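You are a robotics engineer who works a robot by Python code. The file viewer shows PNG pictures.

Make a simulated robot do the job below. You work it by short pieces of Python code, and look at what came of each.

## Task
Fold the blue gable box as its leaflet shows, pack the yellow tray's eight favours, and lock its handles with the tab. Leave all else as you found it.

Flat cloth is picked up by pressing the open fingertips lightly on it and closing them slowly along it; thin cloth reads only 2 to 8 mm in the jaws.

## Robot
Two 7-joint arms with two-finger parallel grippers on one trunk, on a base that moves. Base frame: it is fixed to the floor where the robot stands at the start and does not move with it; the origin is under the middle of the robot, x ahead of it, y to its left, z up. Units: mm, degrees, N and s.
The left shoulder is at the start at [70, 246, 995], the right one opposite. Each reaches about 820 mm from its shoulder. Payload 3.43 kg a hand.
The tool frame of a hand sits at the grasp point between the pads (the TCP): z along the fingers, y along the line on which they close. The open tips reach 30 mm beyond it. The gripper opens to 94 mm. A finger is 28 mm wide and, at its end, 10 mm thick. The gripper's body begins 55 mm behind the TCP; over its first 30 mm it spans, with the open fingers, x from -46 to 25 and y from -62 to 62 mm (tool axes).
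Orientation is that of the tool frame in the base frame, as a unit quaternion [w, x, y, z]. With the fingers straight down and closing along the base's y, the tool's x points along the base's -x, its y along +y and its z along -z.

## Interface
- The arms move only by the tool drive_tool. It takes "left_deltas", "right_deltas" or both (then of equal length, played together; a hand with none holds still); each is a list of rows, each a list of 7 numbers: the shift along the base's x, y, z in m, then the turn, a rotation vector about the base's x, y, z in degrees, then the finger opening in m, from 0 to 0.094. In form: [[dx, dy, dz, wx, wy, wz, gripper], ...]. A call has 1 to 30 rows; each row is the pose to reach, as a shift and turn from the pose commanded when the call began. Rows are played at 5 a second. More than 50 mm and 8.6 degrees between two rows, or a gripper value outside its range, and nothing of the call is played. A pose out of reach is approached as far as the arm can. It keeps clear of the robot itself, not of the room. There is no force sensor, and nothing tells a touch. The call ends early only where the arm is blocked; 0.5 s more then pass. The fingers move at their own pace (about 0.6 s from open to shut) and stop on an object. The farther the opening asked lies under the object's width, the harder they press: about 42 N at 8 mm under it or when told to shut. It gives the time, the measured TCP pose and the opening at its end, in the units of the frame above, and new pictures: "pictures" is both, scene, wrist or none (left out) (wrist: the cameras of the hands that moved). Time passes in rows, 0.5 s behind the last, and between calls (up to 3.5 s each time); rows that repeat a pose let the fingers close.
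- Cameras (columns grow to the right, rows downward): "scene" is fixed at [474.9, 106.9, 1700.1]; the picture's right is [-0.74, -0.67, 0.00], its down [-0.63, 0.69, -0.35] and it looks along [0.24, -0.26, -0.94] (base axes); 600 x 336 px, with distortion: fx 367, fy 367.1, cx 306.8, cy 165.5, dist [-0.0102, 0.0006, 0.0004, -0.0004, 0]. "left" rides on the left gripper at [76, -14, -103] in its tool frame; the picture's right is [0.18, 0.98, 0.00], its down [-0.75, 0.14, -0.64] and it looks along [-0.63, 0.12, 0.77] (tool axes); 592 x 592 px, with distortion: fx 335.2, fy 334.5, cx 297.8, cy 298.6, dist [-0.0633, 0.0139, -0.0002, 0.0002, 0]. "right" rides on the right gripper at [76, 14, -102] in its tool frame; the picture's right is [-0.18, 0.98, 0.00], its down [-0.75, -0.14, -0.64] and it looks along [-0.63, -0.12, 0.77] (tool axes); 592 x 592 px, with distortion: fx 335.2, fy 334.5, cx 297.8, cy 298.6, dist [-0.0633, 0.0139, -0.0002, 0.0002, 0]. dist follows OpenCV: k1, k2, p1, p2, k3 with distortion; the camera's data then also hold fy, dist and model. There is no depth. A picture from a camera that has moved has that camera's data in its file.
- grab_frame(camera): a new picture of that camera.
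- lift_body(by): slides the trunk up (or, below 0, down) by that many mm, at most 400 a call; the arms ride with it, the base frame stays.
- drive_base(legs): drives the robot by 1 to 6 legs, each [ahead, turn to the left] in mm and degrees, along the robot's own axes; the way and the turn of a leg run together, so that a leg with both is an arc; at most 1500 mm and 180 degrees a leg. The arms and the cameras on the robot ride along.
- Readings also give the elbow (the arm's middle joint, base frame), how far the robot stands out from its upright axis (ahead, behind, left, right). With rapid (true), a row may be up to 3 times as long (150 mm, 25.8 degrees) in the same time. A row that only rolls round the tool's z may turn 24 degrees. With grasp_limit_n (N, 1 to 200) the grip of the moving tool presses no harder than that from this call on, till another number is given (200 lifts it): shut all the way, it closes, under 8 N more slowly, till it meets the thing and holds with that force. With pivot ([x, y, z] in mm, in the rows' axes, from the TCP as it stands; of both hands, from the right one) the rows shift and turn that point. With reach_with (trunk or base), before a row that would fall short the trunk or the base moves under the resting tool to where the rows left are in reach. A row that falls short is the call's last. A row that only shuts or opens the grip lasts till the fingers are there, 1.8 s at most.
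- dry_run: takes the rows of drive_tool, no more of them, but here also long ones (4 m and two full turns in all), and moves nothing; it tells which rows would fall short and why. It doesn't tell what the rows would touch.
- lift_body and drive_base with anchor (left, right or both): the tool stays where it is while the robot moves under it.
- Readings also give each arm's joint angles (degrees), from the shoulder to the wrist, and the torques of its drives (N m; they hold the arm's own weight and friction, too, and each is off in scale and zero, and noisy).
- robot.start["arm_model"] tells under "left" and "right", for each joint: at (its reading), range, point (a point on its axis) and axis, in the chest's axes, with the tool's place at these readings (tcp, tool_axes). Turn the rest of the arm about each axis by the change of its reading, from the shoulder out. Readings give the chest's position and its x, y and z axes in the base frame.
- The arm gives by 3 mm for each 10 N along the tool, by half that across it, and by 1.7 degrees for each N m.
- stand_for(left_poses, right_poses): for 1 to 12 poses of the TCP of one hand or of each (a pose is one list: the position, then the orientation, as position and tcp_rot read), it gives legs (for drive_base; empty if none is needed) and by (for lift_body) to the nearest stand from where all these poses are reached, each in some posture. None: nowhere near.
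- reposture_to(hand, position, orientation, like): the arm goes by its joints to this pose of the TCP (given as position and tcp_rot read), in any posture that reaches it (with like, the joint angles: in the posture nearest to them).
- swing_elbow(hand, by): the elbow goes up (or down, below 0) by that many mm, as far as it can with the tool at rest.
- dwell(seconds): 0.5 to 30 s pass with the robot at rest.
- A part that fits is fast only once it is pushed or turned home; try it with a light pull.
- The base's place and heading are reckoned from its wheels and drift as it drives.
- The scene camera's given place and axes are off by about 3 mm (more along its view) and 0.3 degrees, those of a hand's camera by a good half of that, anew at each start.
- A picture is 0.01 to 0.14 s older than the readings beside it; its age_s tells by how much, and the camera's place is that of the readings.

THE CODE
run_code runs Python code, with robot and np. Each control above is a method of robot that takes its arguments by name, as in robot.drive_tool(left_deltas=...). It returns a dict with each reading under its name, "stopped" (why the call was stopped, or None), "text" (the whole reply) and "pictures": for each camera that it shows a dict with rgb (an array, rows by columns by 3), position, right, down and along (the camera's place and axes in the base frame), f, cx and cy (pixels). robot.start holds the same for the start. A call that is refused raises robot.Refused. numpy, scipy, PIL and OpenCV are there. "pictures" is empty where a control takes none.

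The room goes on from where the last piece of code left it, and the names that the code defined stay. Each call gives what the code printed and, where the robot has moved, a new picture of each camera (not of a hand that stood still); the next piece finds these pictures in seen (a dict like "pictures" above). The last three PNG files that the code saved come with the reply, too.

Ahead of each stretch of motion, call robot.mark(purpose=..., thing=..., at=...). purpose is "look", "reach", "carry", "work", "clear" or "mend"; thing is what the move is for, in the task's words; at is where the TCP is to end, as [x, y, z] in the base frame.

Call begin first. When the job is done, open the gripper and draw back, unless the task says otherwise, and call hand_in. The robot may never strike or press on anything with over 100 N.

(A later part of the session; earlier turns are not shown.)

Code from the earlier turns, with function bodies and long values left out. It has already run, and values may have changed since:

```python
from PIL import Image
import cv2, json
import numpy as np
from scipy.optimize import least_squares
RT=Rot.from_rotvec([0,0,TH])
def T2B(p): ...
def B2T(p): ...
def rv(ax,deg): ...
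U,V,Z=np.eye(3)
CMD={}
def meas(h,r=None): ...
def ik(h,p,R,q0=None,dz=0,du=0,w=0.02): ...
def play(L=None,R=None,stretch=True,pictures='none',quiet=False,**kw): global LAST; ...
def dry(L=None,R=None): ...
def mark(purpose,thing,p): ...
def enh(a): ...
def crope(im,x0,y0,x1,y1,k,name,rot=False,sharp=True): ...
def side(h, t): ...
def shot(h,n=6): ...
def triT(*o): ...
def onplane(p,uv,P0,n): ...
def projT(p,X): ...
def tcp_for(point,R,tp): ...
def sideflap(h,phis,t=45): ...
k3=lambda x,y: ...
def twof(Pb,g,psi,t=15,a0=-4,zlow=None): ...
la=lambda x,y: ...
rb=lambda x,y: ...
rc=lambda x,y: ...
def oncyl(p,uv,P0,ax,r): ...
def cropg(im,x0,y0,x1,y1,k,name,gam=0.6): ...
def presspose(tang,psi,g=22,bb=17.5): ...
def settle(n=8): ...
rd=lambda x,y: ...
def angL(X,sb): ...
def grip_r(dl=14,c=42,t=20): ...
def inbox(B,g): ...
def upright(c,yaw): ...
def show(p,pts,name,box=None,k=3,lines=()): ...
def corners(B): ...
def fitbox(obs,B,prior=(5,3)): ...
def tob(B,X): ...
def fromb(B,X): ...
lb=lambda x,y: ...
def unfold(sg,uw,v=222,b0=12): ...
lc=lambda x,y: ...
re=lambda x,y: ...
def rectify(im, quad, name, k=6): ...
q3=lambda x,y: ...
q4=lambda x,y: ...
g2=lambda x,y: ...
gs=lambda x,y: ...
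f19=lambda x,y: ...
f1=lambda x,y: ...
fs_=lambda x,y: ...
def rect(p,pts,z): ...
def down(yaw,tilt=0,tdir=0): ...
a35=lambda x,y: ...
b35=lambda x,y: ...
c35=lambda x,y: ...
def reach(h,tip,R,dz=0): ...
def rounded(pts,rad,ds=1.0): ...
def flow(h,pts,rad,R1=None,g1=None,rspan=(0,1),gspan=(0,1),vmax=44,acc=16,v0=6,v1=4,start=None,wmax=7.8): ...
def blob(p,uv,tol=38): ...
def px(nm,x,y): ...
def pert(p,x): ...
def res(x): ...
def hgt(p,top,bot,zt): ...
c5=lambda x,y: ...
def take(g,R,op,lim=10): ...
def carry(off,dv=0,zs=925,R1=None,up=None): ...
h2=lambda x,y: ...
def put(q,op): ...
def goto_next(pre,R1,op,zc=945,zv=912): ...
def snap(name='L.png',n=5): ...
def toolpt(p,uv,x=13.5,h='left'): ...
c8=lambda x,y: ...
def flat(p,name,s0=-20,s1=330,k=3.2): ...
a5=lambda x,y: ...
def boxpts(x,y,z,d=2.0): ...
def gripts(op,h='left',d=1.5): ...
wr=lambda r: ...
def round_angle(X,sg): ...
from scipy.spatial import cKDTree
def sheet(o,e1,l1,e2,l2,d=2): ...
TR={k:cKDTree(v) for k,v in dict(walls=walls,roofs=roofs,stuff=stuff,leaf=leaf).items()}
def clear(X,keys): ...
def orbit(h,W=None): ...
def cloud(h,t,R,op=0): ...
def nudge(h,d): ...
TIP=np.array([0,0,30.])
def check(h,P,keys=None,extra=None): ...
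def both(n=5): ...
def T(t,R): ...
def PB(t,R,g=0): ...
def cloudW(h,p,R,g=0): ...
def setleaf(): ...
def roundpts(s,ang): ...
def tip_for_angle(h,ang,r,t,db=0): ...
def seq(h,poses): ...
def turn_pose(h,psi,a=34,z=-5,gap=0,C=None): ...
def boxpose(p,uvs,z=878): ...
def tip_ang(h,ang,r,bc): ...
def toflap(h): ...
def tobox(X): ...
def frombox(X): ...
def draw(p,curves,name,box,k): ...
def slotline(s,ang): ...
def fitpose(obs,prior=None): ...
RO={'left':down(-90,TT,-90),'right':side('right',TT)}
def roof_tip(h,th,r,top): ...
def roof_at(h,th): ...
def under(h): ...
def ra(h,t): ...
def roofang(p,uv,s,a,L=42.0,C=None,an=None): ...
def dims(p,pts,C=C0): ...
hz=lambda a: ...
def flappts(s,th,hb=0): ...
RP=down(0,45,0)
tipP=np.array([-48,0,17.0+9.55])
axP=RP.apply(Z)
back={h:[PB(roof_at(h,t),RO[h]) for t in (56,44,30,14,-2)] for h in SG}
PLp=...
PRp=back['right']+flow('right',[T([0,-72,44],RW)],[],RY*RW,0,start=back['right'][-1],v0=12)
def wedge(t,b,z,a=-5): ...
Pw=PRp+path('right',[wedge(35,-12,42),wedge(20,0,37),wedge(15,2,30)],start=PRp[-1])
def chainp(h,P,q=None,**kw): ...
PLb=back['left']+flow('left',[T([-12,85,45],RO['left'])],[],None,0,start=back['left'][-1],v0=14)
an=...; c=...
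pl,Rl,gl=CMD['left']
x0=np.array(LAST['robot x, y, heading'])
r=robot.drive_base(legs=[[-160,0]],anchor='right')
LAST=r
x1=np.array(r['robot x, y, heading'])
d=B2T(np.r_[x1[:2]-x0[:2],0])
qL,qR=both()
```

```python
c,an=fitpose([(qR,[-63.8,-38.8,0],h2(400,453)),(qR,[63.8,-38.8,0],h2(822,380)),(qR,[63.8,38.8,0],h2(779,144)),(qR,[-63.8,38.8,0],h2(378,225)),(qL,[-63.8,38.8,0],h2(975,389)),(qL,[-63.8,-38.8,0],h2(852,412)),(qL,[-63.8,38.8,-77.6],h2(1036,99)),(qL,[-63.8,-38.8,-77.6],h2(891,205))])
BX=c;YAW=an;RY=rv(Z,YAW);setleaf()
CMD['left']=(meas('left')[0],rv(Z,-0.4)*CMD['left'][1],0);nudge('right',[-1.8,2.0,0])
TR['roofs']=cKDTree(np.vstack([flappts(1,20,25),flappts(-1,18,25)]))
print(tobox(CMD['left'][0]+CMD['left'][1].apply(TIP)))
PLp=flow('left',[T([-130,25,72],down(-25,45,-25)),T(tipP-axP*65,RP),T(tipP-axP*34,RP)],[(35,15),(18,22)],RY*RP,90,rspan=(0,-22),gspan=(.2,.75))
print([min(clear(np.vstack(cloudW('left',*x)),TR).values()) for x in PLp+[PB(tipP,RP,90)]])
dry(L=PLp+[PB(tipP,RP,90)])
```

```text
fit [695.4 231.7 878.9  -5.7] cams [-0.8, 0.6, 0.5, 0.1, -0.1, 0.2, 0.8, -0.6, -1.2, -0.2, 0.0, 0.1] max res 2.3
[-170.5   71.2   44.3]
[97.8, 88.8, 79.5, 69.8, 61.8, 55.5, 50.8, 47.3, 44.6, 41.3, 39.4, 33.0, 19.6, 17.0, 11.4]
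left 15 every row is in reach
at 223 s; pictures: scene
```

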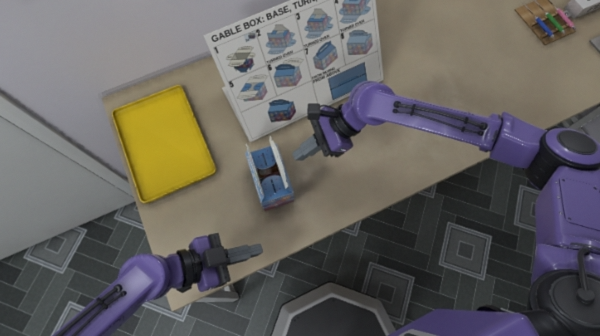

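```python
mark('reach','handles of the box',T(tipP,RP))
play(L=PLp)
qL,qR=both(8)
```

```text
t 226.1 chest z 1256.4
left at [602.5 240.  950.7] err [-0.1 -1.  -0. ] rot err [ 0.2 -0.  -0.2] w 89.8 q [106.8, 0.5, 47.9, 117.4, 16.8, 81.6, -70.9]
at 226 s; pictures: scene, left, L.png, R.png
```

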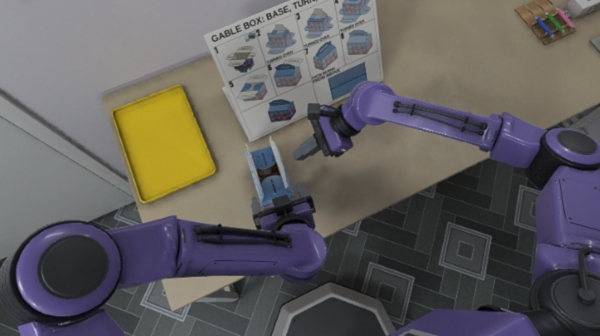

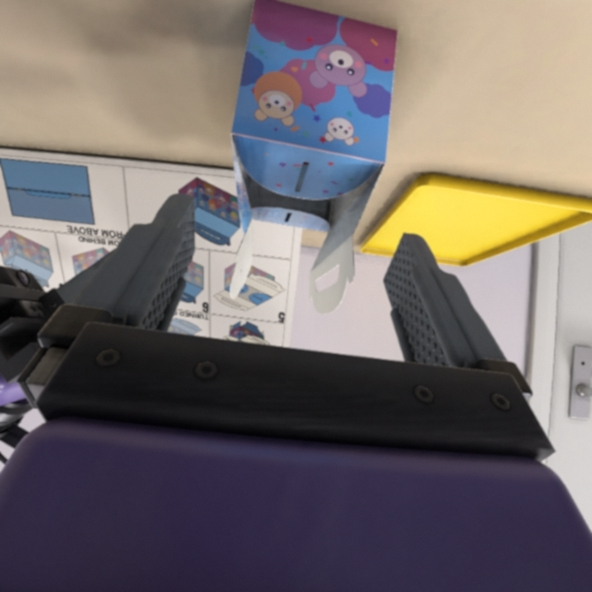

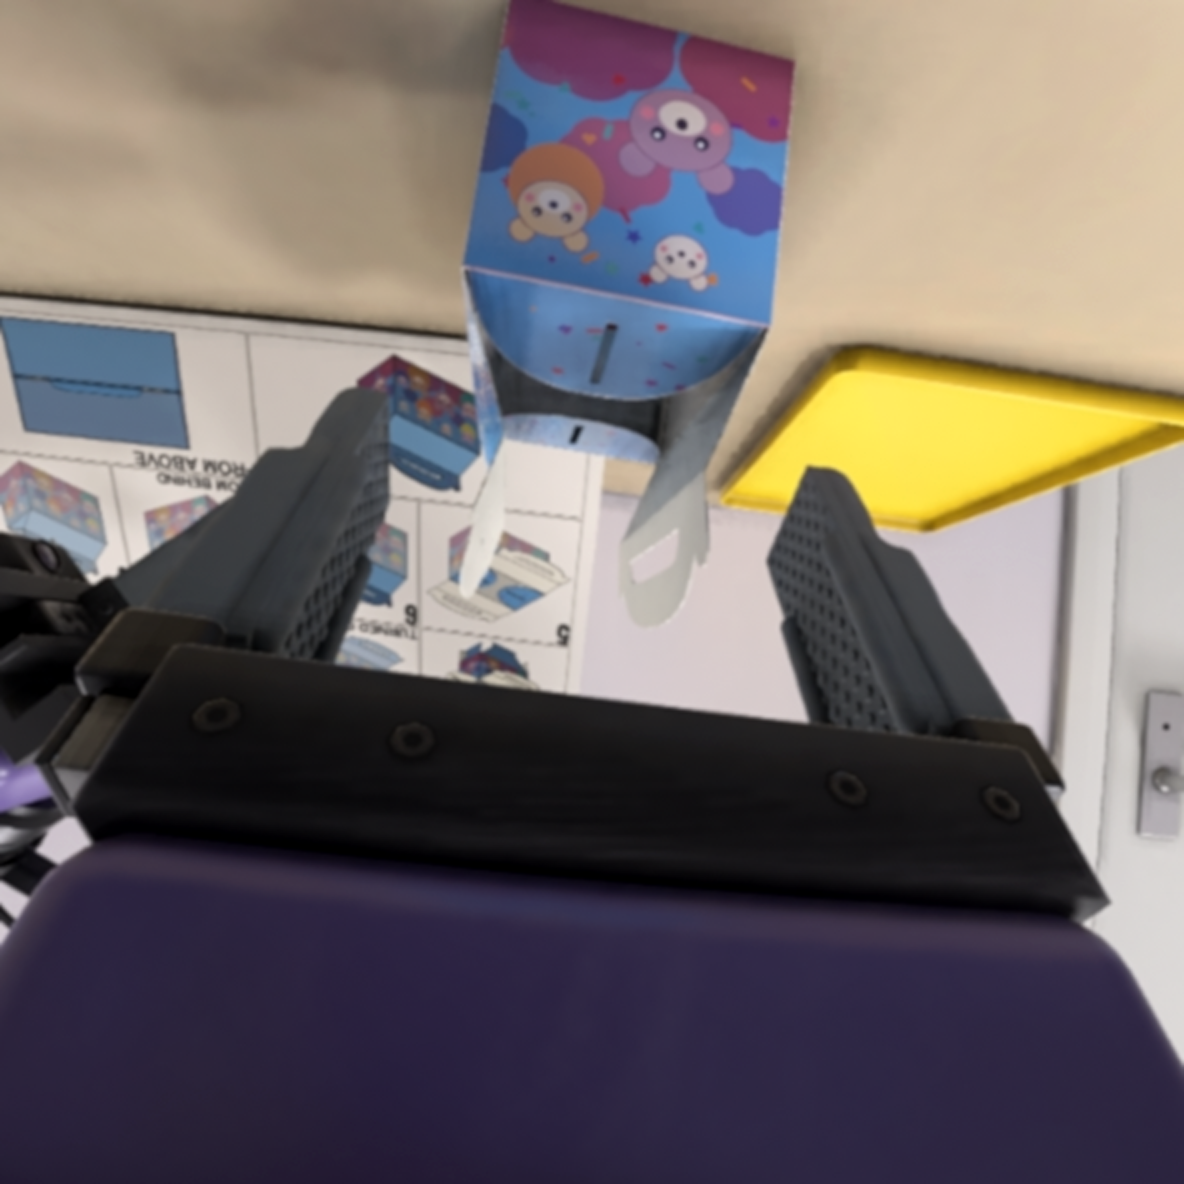

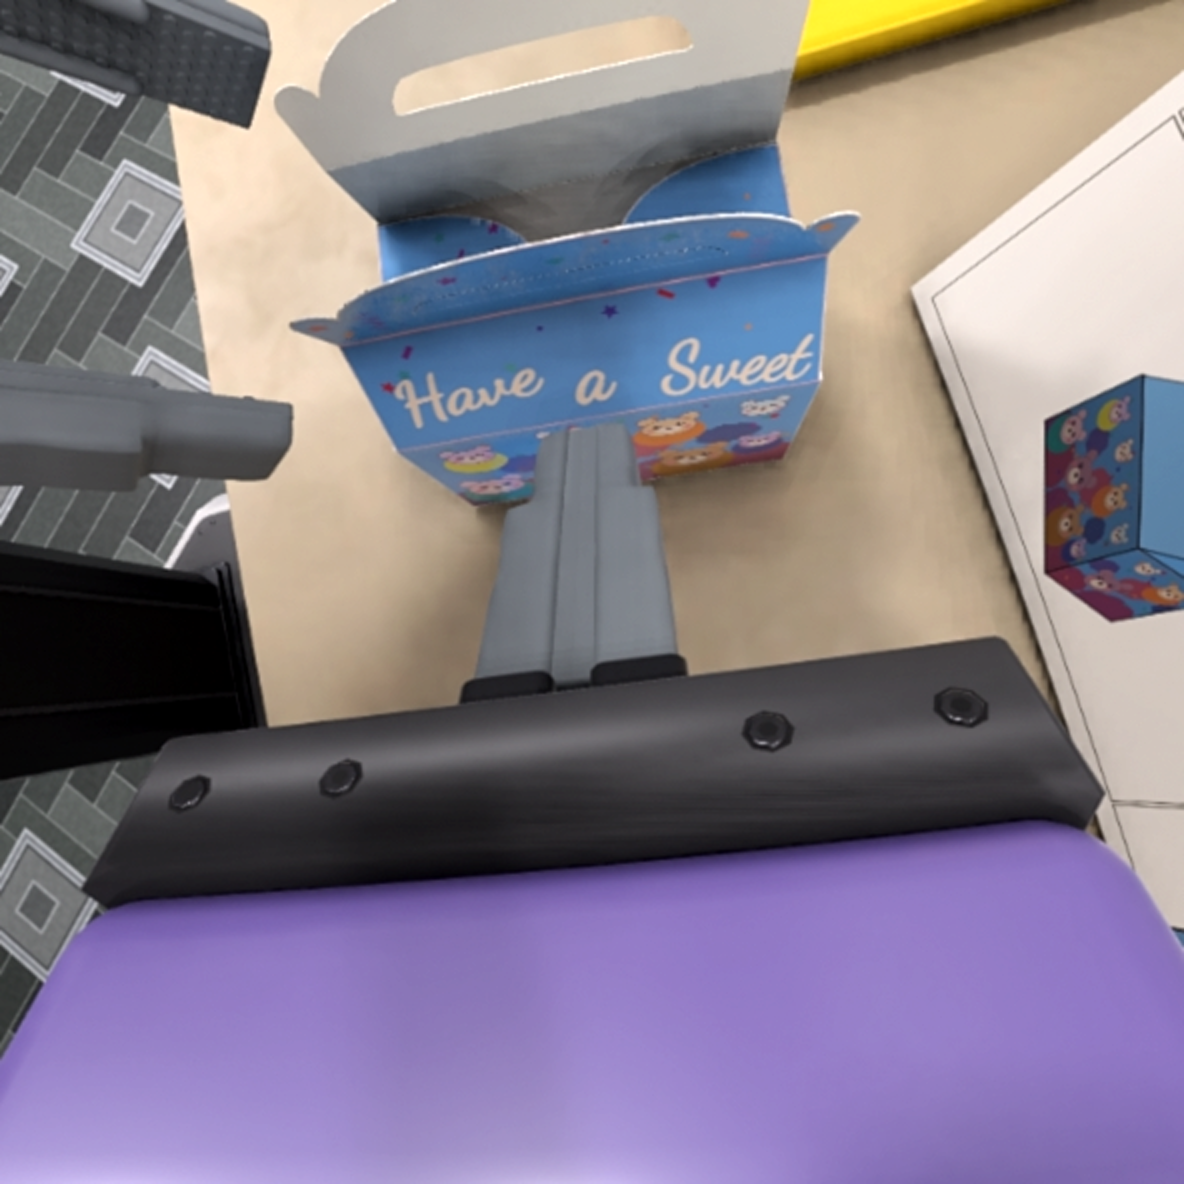

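```python
pm,Rm=meas('left')
print('pad corners, predicted px',[(projT(qL,pm+Rm.apply([13.5,y,30]))[0]*2+.5).round() for y in (-44.9,44.9)])
crope(qL['rgb'],160,110,440,330,4,'a.png')
def fit1(obs):
    def res(x): return np.r_[np.concatenate([(projT(p,x[:3]+rv(Z,x[3]).apply(m))[0]-uv)/.4 for p,m,uv in obs]),(x[3]-YAW)/.4]
    o=least_squares(res,np.r_[BX,YAW]);return o.x,np.abs(o.fun).max().round(1)
x,e=fit1([(qL,[-63.8,-38.8,0],h2(464,266)),(qL,[-63.8,38.8,0],h2(769,326)),(qL,[-63.8,38.8,-77.6],h2(795,61))]);print(x,e,'near-end middle',x[:3]+rv(Z,x[3]).apply([-63.8,0,0]),'model',frombox([-63.8,0,0]),'hand err',pm-CMD['left'][0])
print('left pad corner seen by right',tobox(triT((qR,h2(249,127)),(qL,h2(809,467)))[0]),'by its own pose',tobox(pm+Rm.apply([13.5,44.9,30])))
```

```text
pad corners, predicted px [array([389., 393.]), array([806., 463.])]
[696.4 231.9 878.8  -6. ] 2.3 near-end middle [632.9 238.6 878.8] model [631.9 238.  878.9] hand err [-0.1 -1.  -0. ]
left pad corner seen by right [-80.6  44.7  41.3] by its own pose [-81.5  43.9  41.2]
at 226 s; pictures: a.png
```

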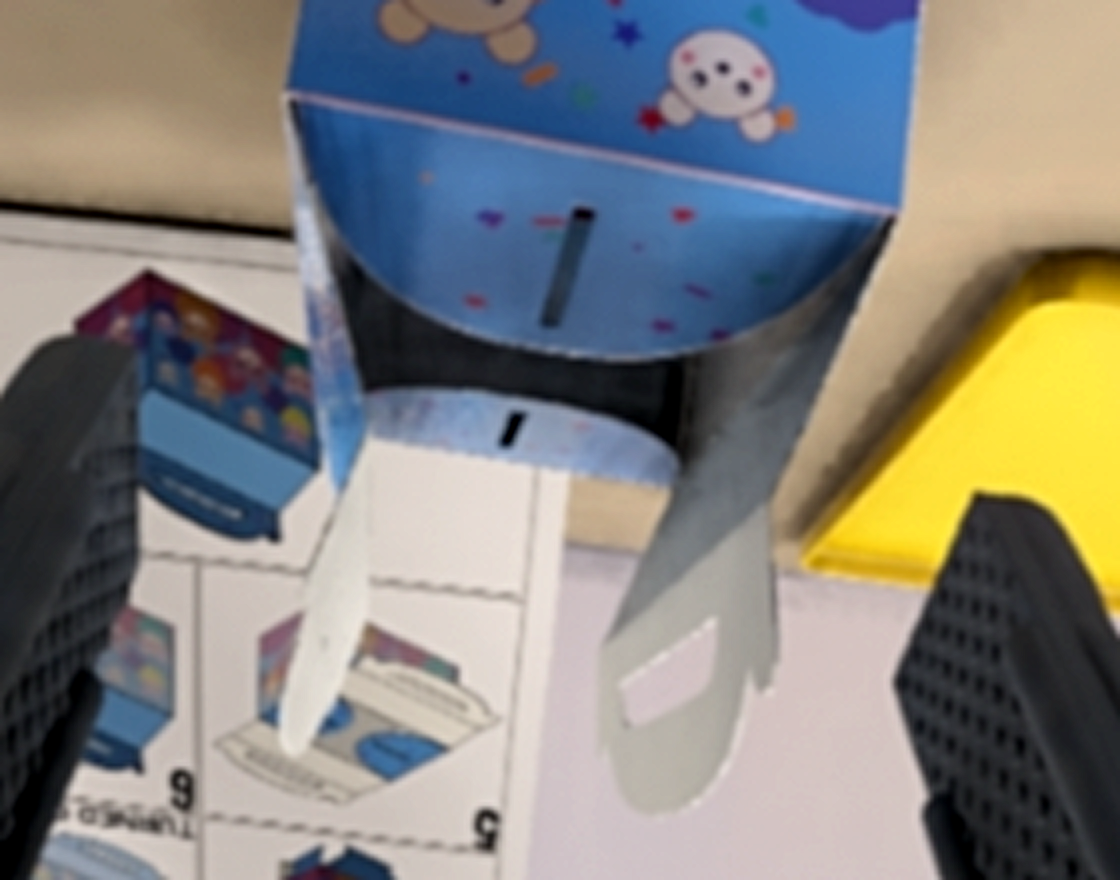

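```python
BXL=np.array([696.5,232.7,878.8]);BX=np.array([696.2,232.0,878.8]);YAW=-5.9;RY=rv(Z,YAW)
def clampP(a,z,op,b=0): R=RY*RP;return (BXL+RY.apply([a,b,z])-R.apply([13.5,0,30]),R,op)
P=[clampP(-73,39,78),clampP(-63,37,68),clampP(-57,36,60),clampP(-55.5,35,51),clampP(-55.5,32,41),clampP(-55.5,28.5,31),clampP(-55.5,24,22),clampP(-55.5,19.5,15),clampP(-55.5,17,11),clampP(-55.5,16.7,11),clampP(-55.5,16.7,5),clampP(-55.5,16.7,0),clampP(-55.5,16.7,0)]
mark('work','handles of the box',P[-1][0])
play(L=P)
qL,qR=both(8)
```

```text
t 229.3 chest z 1256.4
left at [629.  238.5 926.9] err [-0.7 -1.1  0.6] rot err [ 0.2  0.1 -0.5] w 1.0 q [103.1, 0.2, 45.7, 110.6, 16.1, 76.8, -71.2]
at 229 s; pictures: scene, left, L.png, R.png
```

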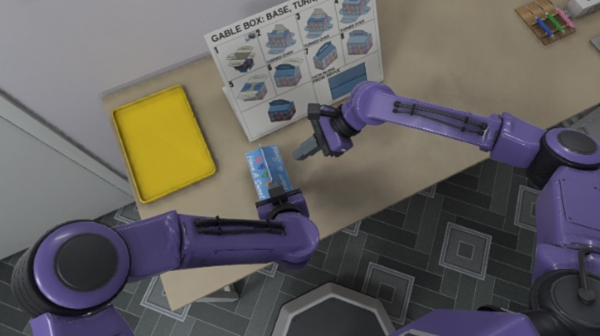

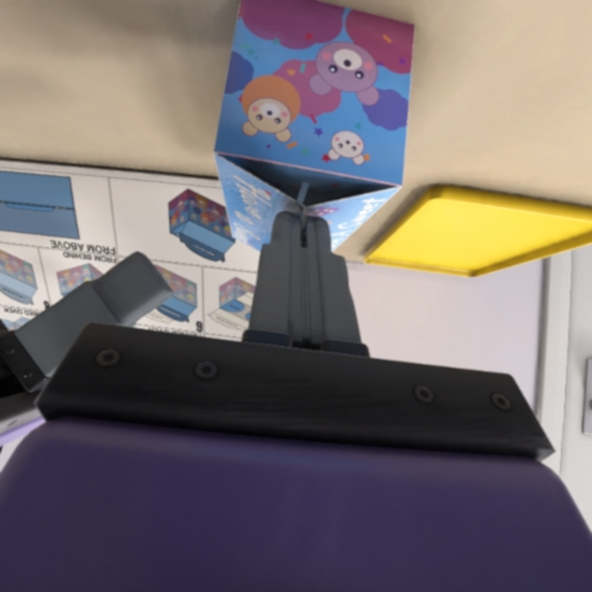

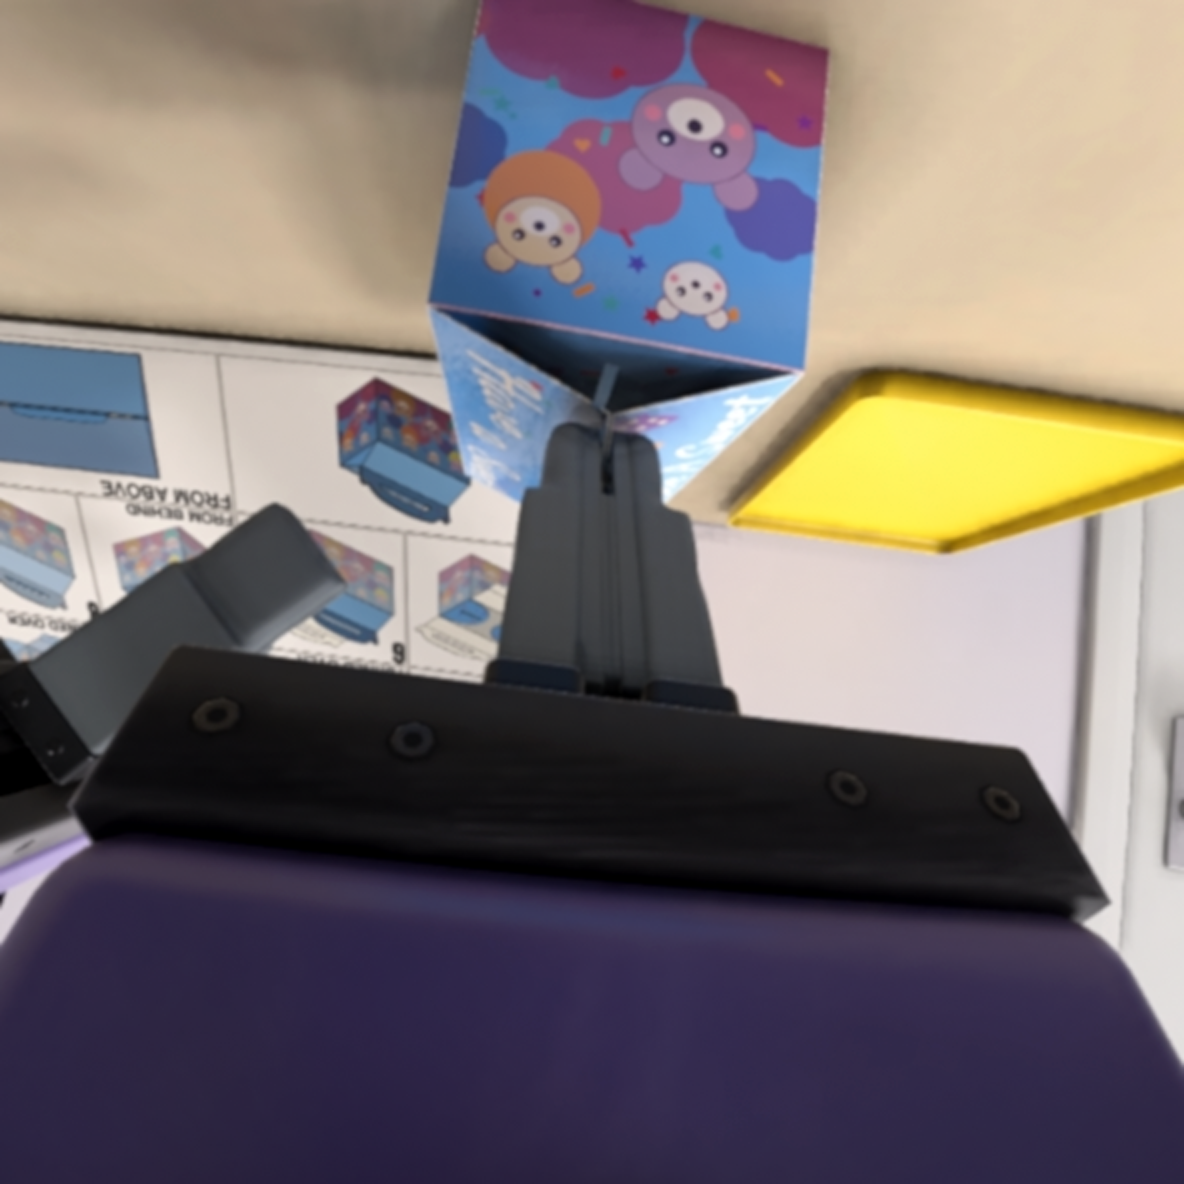

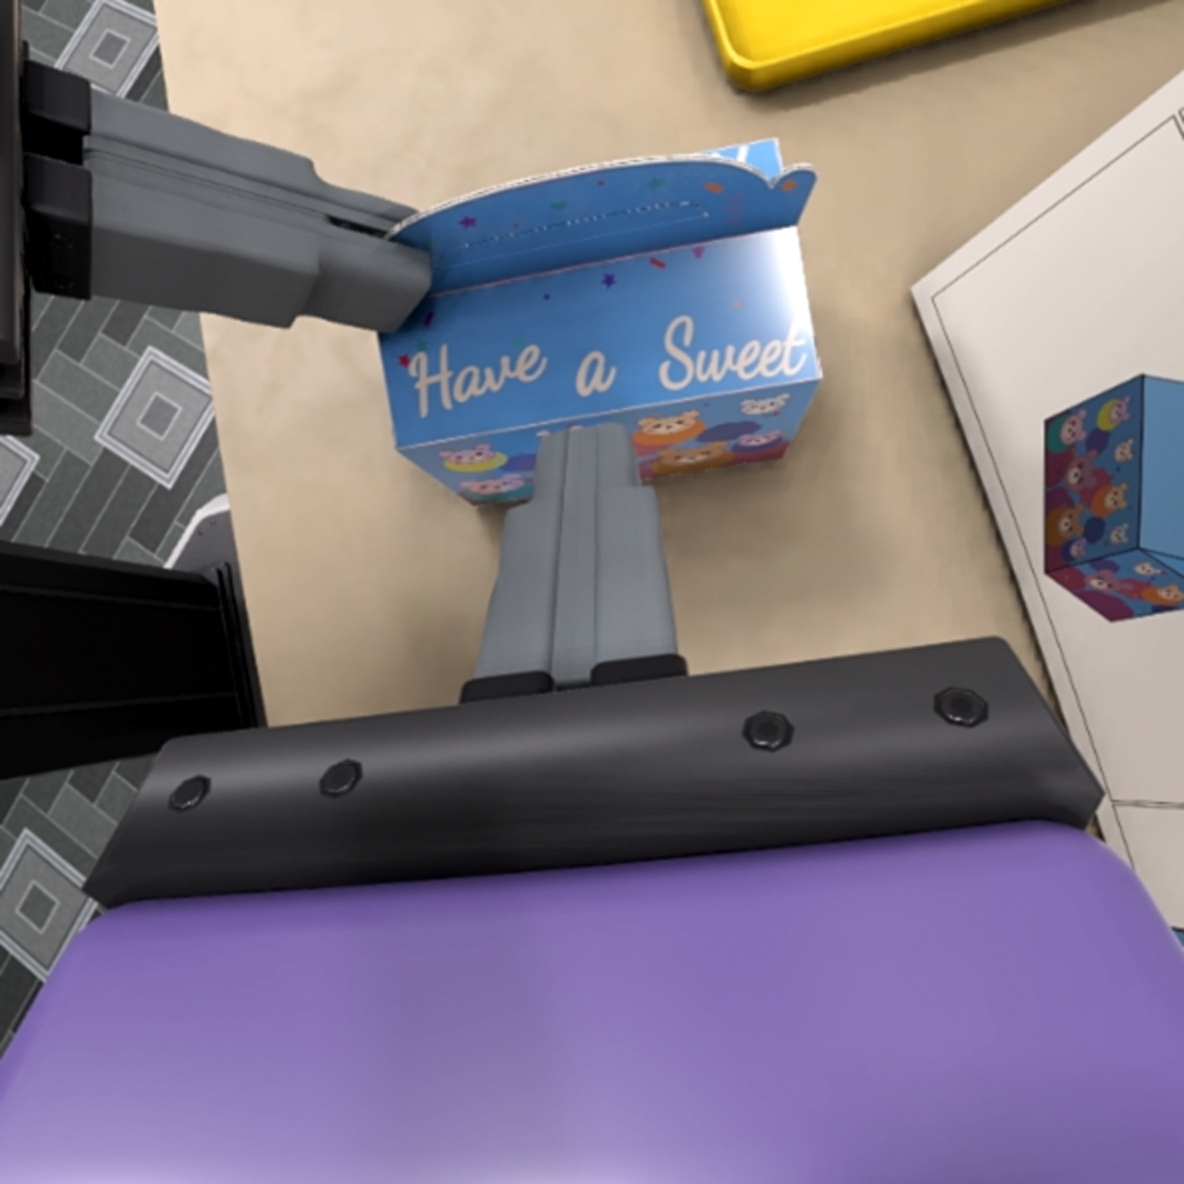

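```python
qL=shot('left',14);qR=shot('right',14);kL,kR=qL,qR
crope(qL['rgb'],255,175,355,260,12,'a.png');crope(qR['rgb'],180,60,420,175,6,'b.png')
c,an=fitpose([(qR,[-63.8,-38.8,0],h2(399,450)),(qR,[63.8,-38.8,0],h2(821,377)),(qR,[63.8,38.8,0],h2(777,139)),(qL,[-63.8,-38.8,0],h2(429,303)),(qL,[-63.8,38.8,0],h2(805,372)),(qL,[-63.8,38.8,-77.6],h2(830,50))])
print('tab roof',roofang(qR,(798,225),-1,60.4,C=c,an=an))
print(LAST['left_joint torques'])
```

```text
fit [695.9 232.1 878.8  -5.9] cams [-0.3, 0.0, 0.5, 0.1, 0.0, 0.0, 0.3, -0.0, -0.9, -0.1, -0.1, 0.0] max res 1.5
tab roof (67.75, 2.9)
[13.97, 1.94, 6.2, 0.12, -0.68, 0.22, 0.06]
at 229 s; pictures: a.png, b.png
```

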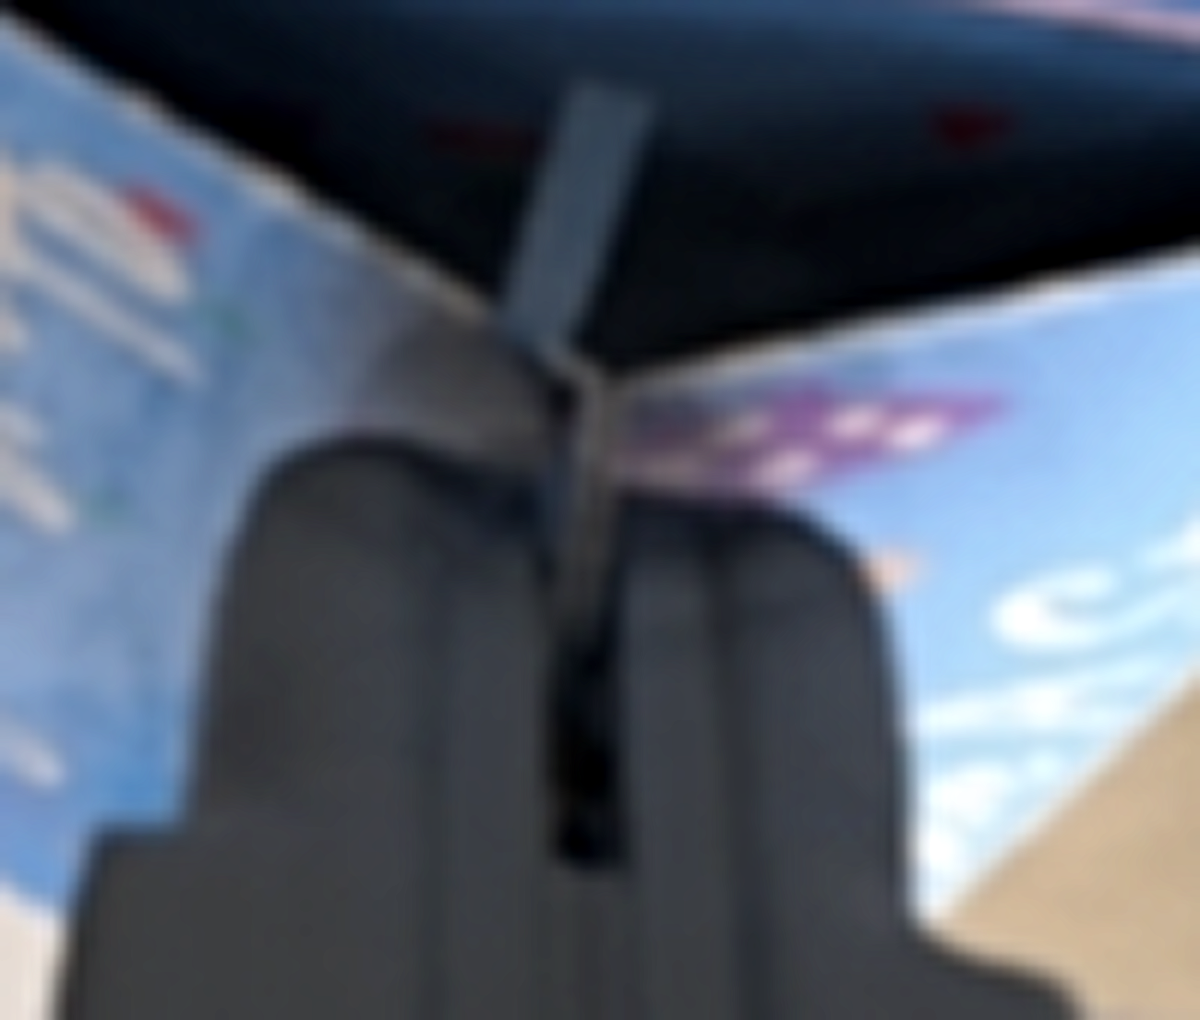

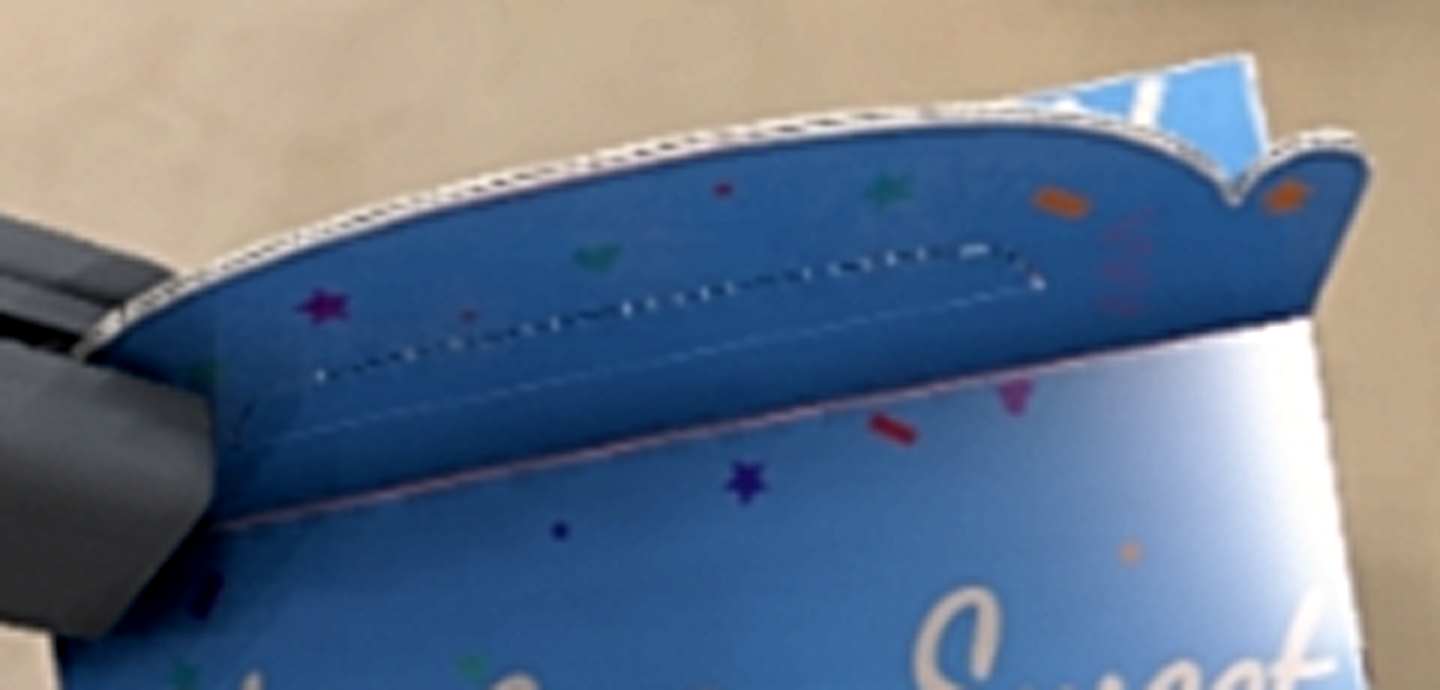

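```python
BX=np.array([695.9,232.1,878.8]);YAW=-5.9;RY=rv(Z,YAW);setleaf()
b6=lambda x,y:(180+(x+.5)/6-.5,60+(y+.5)/6-.5)
for nm,u,z in [('crease',(230,525),16.5),('crease',(700,438),16.5),('crease',(1310,316),16.5),('hinge',(270,441),28.7),('hinge',(640,368),28.7),('hinge',(1030,287),28.7),('slot top',(630,307),36.8),('top',(640,160),54.5),('notch',(1237,205),35.7)]:
    print(nm,tobox(onplane(qR,b6(*u),[0,0,878.8+z],Z)).round(1),tobox(onplane(qR,b6(*u),frombox([0,-.5,0]),RY.apply(V))).round(1))
print('right err',meas('right')[0]-CMD['right'][0])
pm,Rm=meas('right');print('right tip corner by left cam',tobox(onplane(qL,h2(347,581),pm+Rm.apply([0,-4,0]),Rm.apply([0,1,0]))).round(1),'own',tobox(pm+Rm.apply([13.5,-4,30])).round(1))
AW=-5
def wedge(t,b,z,a=None):
    R=side('right',t);return PB(np.array([AW if a is None else a,b,z])-R.apply([13.5,0,0]),R)
Pw=flow('right',[wedge(25,-22,42)[0],wedge(25,-8,37)[0]],[(25,10)],wedge(25,0,0)[1],0,rspan=(0,-8),vmax=22,v1=3)
dry(R=Pw+[wedge(25,0,36),wedge(22,2.5,30),wedge(15,2,29.3),wedge(10,1.5,29)])
LC=cKDTree(np.vstack(cloudW('left',*CMD['left'][:2],0)))
print([LC.query(np.vstack(cloudW('right',*x)))[0].min().round() for x in Pw+[wedge(10,1.5,29)]])
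```

```text
crease [-40.9  -1.4  16.5] [-41.4  -0.5  15.1]
crease [ 4.7 -2.2 16.5] [ 4.6 -0.5 13.8]
crease [60.8 -1.4 16.5] [61.2 -0.5 15.1]
hinge [-32.5  -1.9  28.7] [-33.2  -0.5  26.6]
hinge [ 1.1 -2.3 28.7] [ 0.9 -0.5 26.1]
hinge [35.1 -1.8 28.7] [35.4 -0.5 26.7]
slot top [ 1.7 -2.1 36.8] [ 1.5 -0.5 34.5]
top [ 5.4 -3.  54.5] [ 5.2 -0.5 51.3]
notch [51.7 -2.8 35.7] [52.5 -0.5 32.5]
right err [-1.3 -0.4  0.2]
right tip corner by left cam [ -3.9 -60.8  52.6] own [ -3.9 -62.1  53.9]
right 9 every row is in reach
[np.float64(54.0), np.float64(42.0), np.float64(31.0), np.float64(19.0), np.float64(17.0), np.float64(16.0)]
at 229 s; pictures: scene
```

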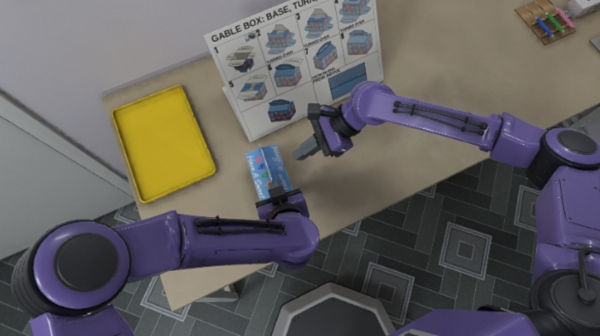

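```python
mark('reach','locking tab',wedge(25,0,36)[0])
play(R=Pw)
qL=shot('left',10);qR=shot('right',14);wL,wR=qL,qR
Image.fromarray(cv2.resize(enh(qR['rgb']),None,fx=2,fy=2,interpolation=cv2.INTER_CUBIC)).save('R.png')
crope(qL['rgb'],170,140,420,340,5,'a.png')
```

```text
t 230.9 chest z 1256.0
right at [685.8 199.4 935.5] err [-1.8 -0.5 -1.8] rot err [ 0.3 -0.1  0.1] w 0.1 q [66.4, 38.0, 96.0, 94.5, -76.5, -71.2, 168.0]
at 231 s; pictures: scene, right, R.png, a.png
```

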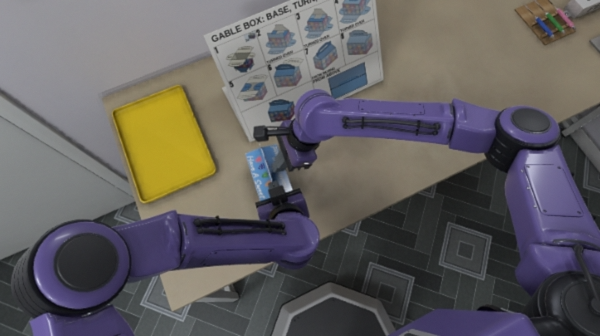

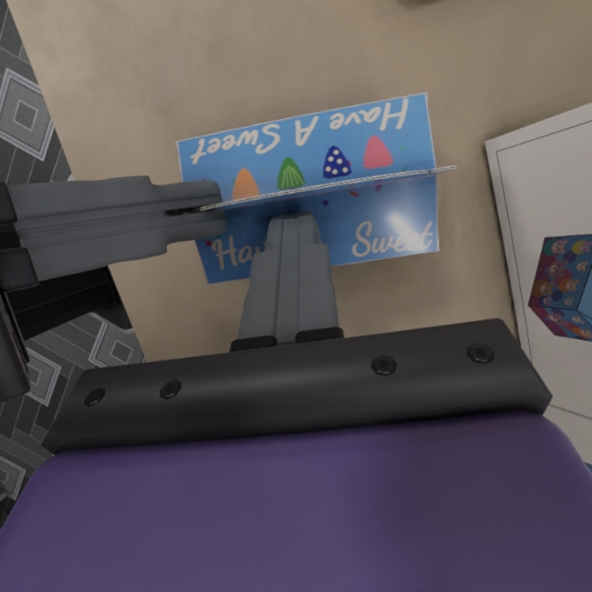

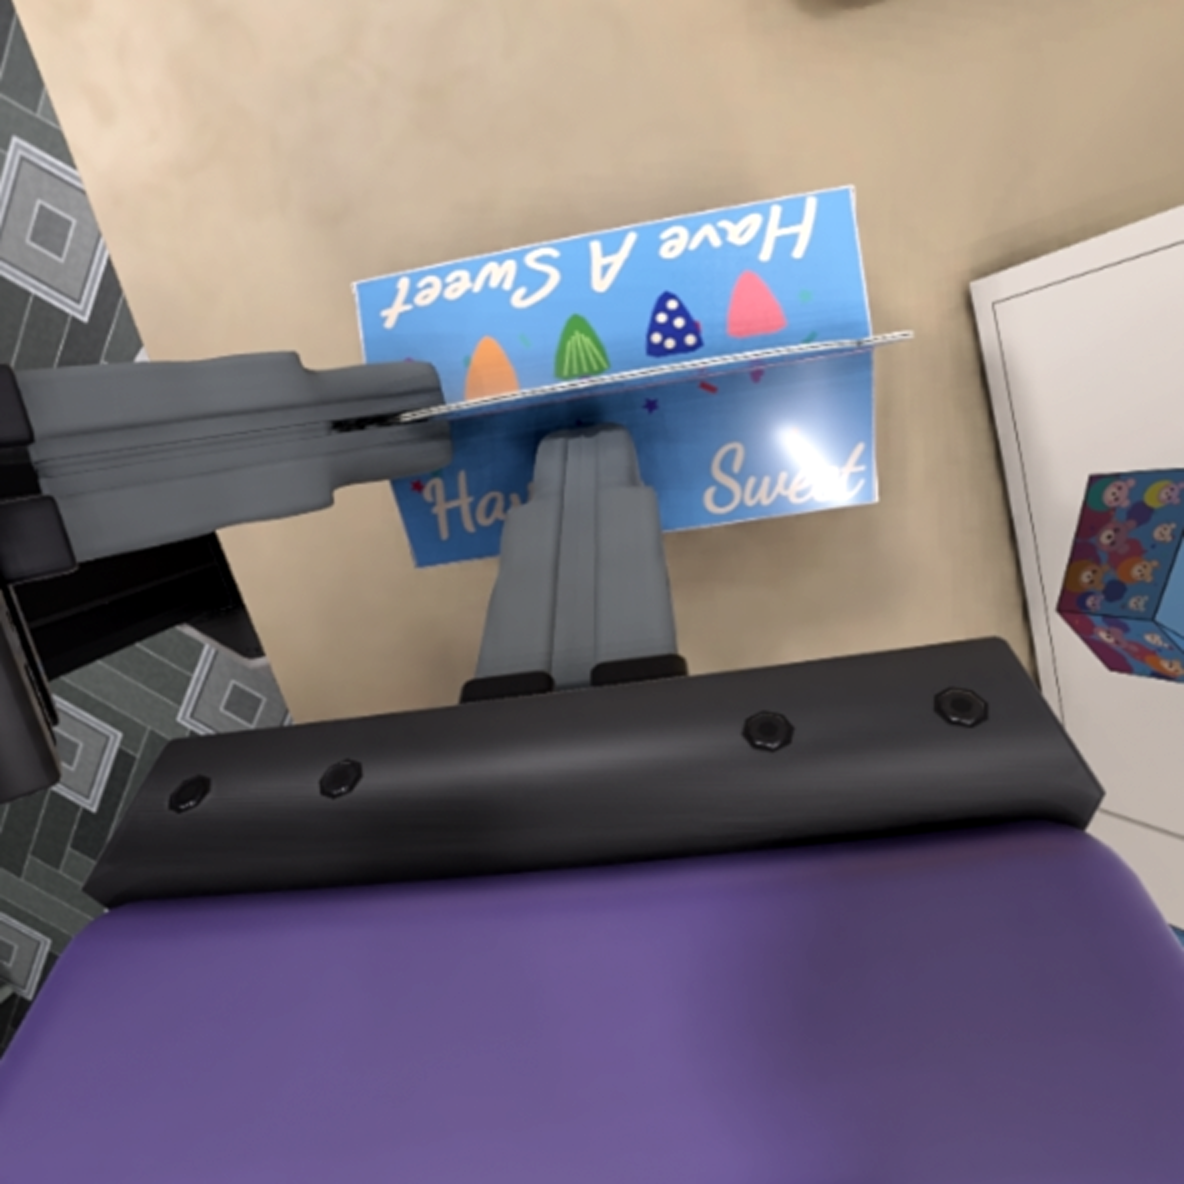

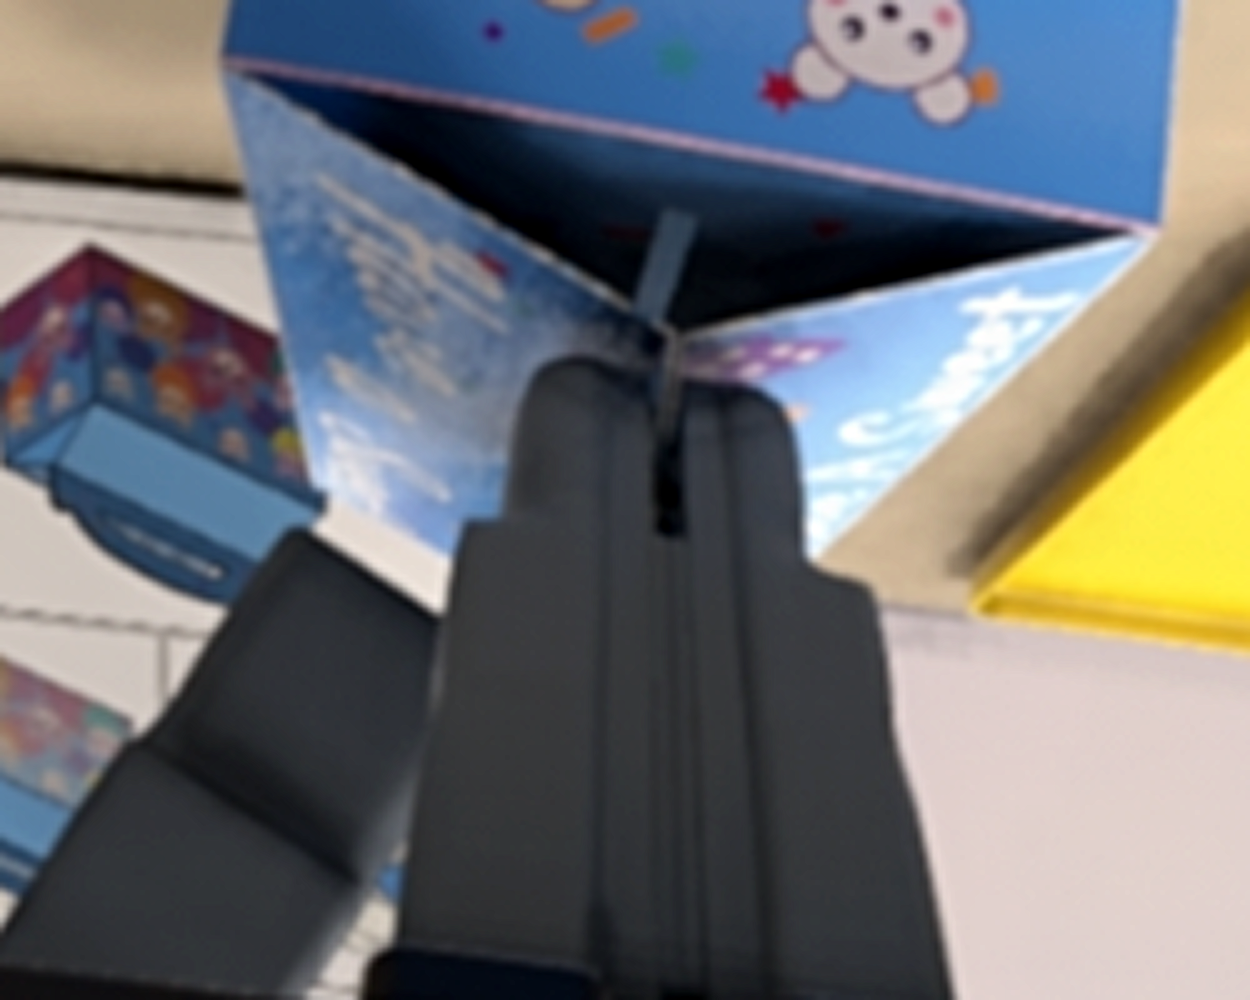

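```python
pm,Rm=meas('right')
rimR=[([-63.8,38.8,0],h2(353,283)),([63.8,38.8,0],h2(854,185)),([63.8,-38.8,0],h2(878,502)),([-63.8,-38.8,0],h2(416,567))]
x,e=fit1([(qR,m,u) for m,u in rimR]);print('box by right cam',x.round(1),e)
f=lambda X:rv(Z,x[3]).inv().apply(X-x[:3])
print('edge',f(pm+Rm.apply([13.5,0,30])).round(1),'lower corner',f(pm+Rm.apply([-13.5,0,30])).round(1))
for u,z in [((582,383),54),((700,364),53),((470,404),48),((912,335),36)]: print('handle',f(onplane(qR,h2(*u),[0,0,x[2]+z],Z)).round(1))
print('edge px',(projT(qR,pm+Rm.apply([13.5,0,30]))[0]*2+.5).round(1))
a5=lambda x,y:(170+(x+.5)/5-.5,140+(y+.5)/5-.5)
xl,e=fit1([(qL,[-63.8,-38.8,0],a5(222,60)),(qL,[-63.8,38.8,0],a5(1162,228)),(qL,[63.8,-38.8,0],a5(318,493)),(qL,[-63.8,38.8,-77.6],h2(830,50))]);print('box by left cam',xl.round(1),e)
g=lambda X:rv(Z,xl[3]).inv().apply(X-xl[:3]);Ql=rv(Z,xl[3])
for aa in (-13,-10,-7):
    print(aa,'tip face line',[g(onplane(qL,a5(*u),xl[:3]+Ql.apply([aa,0,0]),Ql.apply(U))).round(1) for u in [(302,528),(370,574),(438,620)]])
print('ridge',g(onplane(qL,a5(672,337),xl[:3]+Ql.apply([-60.4,0,0]),Ql.apply(U))).round(1))
crope(qR['rgb'],190,150,390,250,7,'b.png')
```

```text
box by right cam [696.  231.8 878.   -5.9] 1.6
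edge [-6.8 -8.2 36.1] lower corner [ -6.8 -32.6  24.6]
handle [-3.7 -0.2 54. ]
handle [17.9 -0.3 53. ]
handle [-26.7  -0.1  48. ]
handle [61.8 -0.1 36. ]
edge px [582.4 428.5]
box by left cam [695.1 231.6 880.   -6. ] 3.2
-13 tip face line [array([-13. , -32.4,  24.3]), array([-13. , -24.7,  28.2]), array([-13. , -16.9,  32.1])]
-10 tip face line [array([-10. , -32.8,  23.6]), array([-10. , -24.9,  27.6]), array([-10. , -16.9,  31.5])]
-7 tip face line [array([ -7. , -33.1,  23. ]), array([ -7., -25.,  27.]), array([ -7., -17.,  31.])]
ridge [-60.4  -0.5  15.1]
at 231 s; pictures: b.png
```

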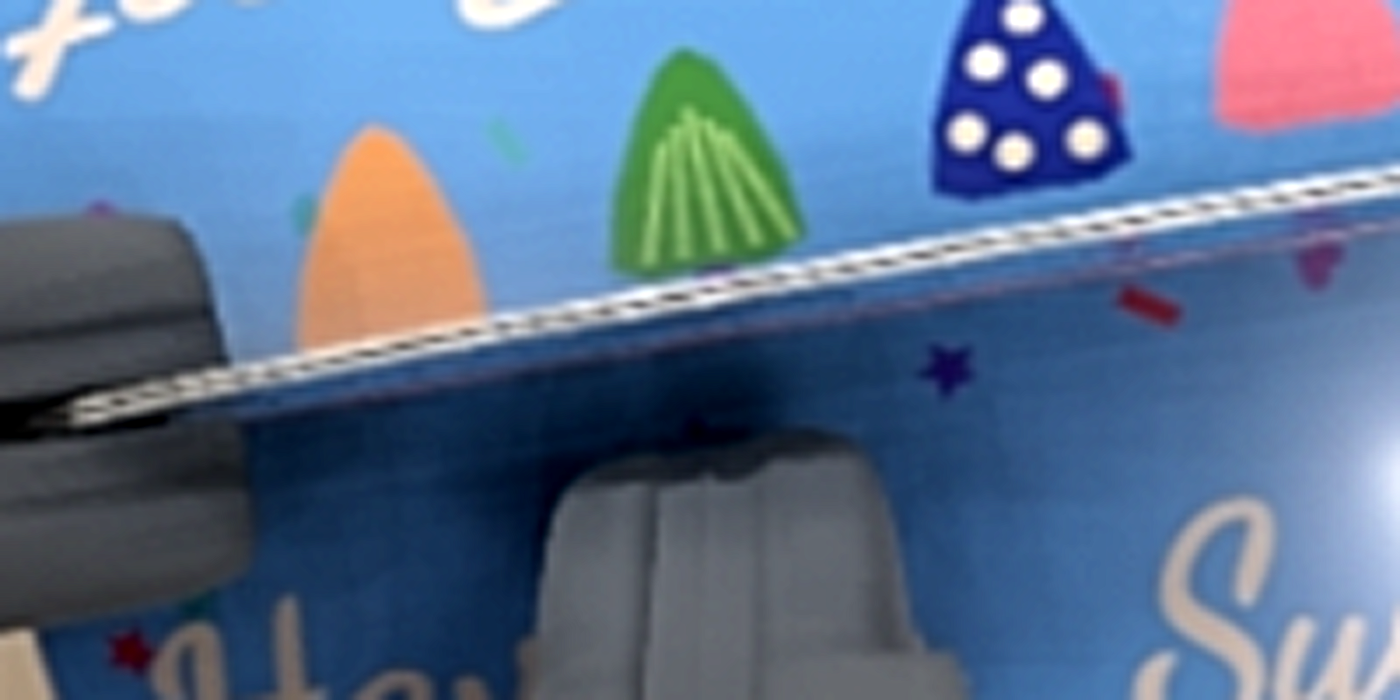

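```python
P=[wedge(25,-4,36.2),wedge(25,-0.7,35.2),wedge(25,1.3,33.8),wedge(25,2.5,32.2),wedge(25,3.2,30.8),wedge(25,3.2,30.8)]
mark('work','locking tab',P[-1][0])
play(R=P)
def look(n=12):
    a=shot('left',n);b=shot('right',n);crope(b['rgb'],165,80,465,290,4,'b.png');crope(a['rgb'],170,140,420,340,4,'a.png')
    pm,Rm=meas('right');print('edge',tobox(pm+Rm.apply([13.5,0,30])).round(1),'left err',(meas('left')[0]-CMD['left'][0]).round(1),'w',LAST['left_width'],LAST['right_joint torques']);return a,b
qL,qR=look()
```

```text
t 232.4 chest z 1256.0
right at [686.9 209.  932.1] err [-1.8 -2.   1. ] rot err [ 0.3 -0.2  0.2] w 0.1 q [66.4, 36.1, 95.2, 93.0, -77.3, -70.4, 168.4]
edge [-6.6  1.1 32. ] left err [-0.4 -0.7  0.6] w 1.0 [14.32, -2.15, 8.66, 3.7, 0.32, 0.88, 0.03]
at 233 s; pictures: scene, right, b.png, a.png
```

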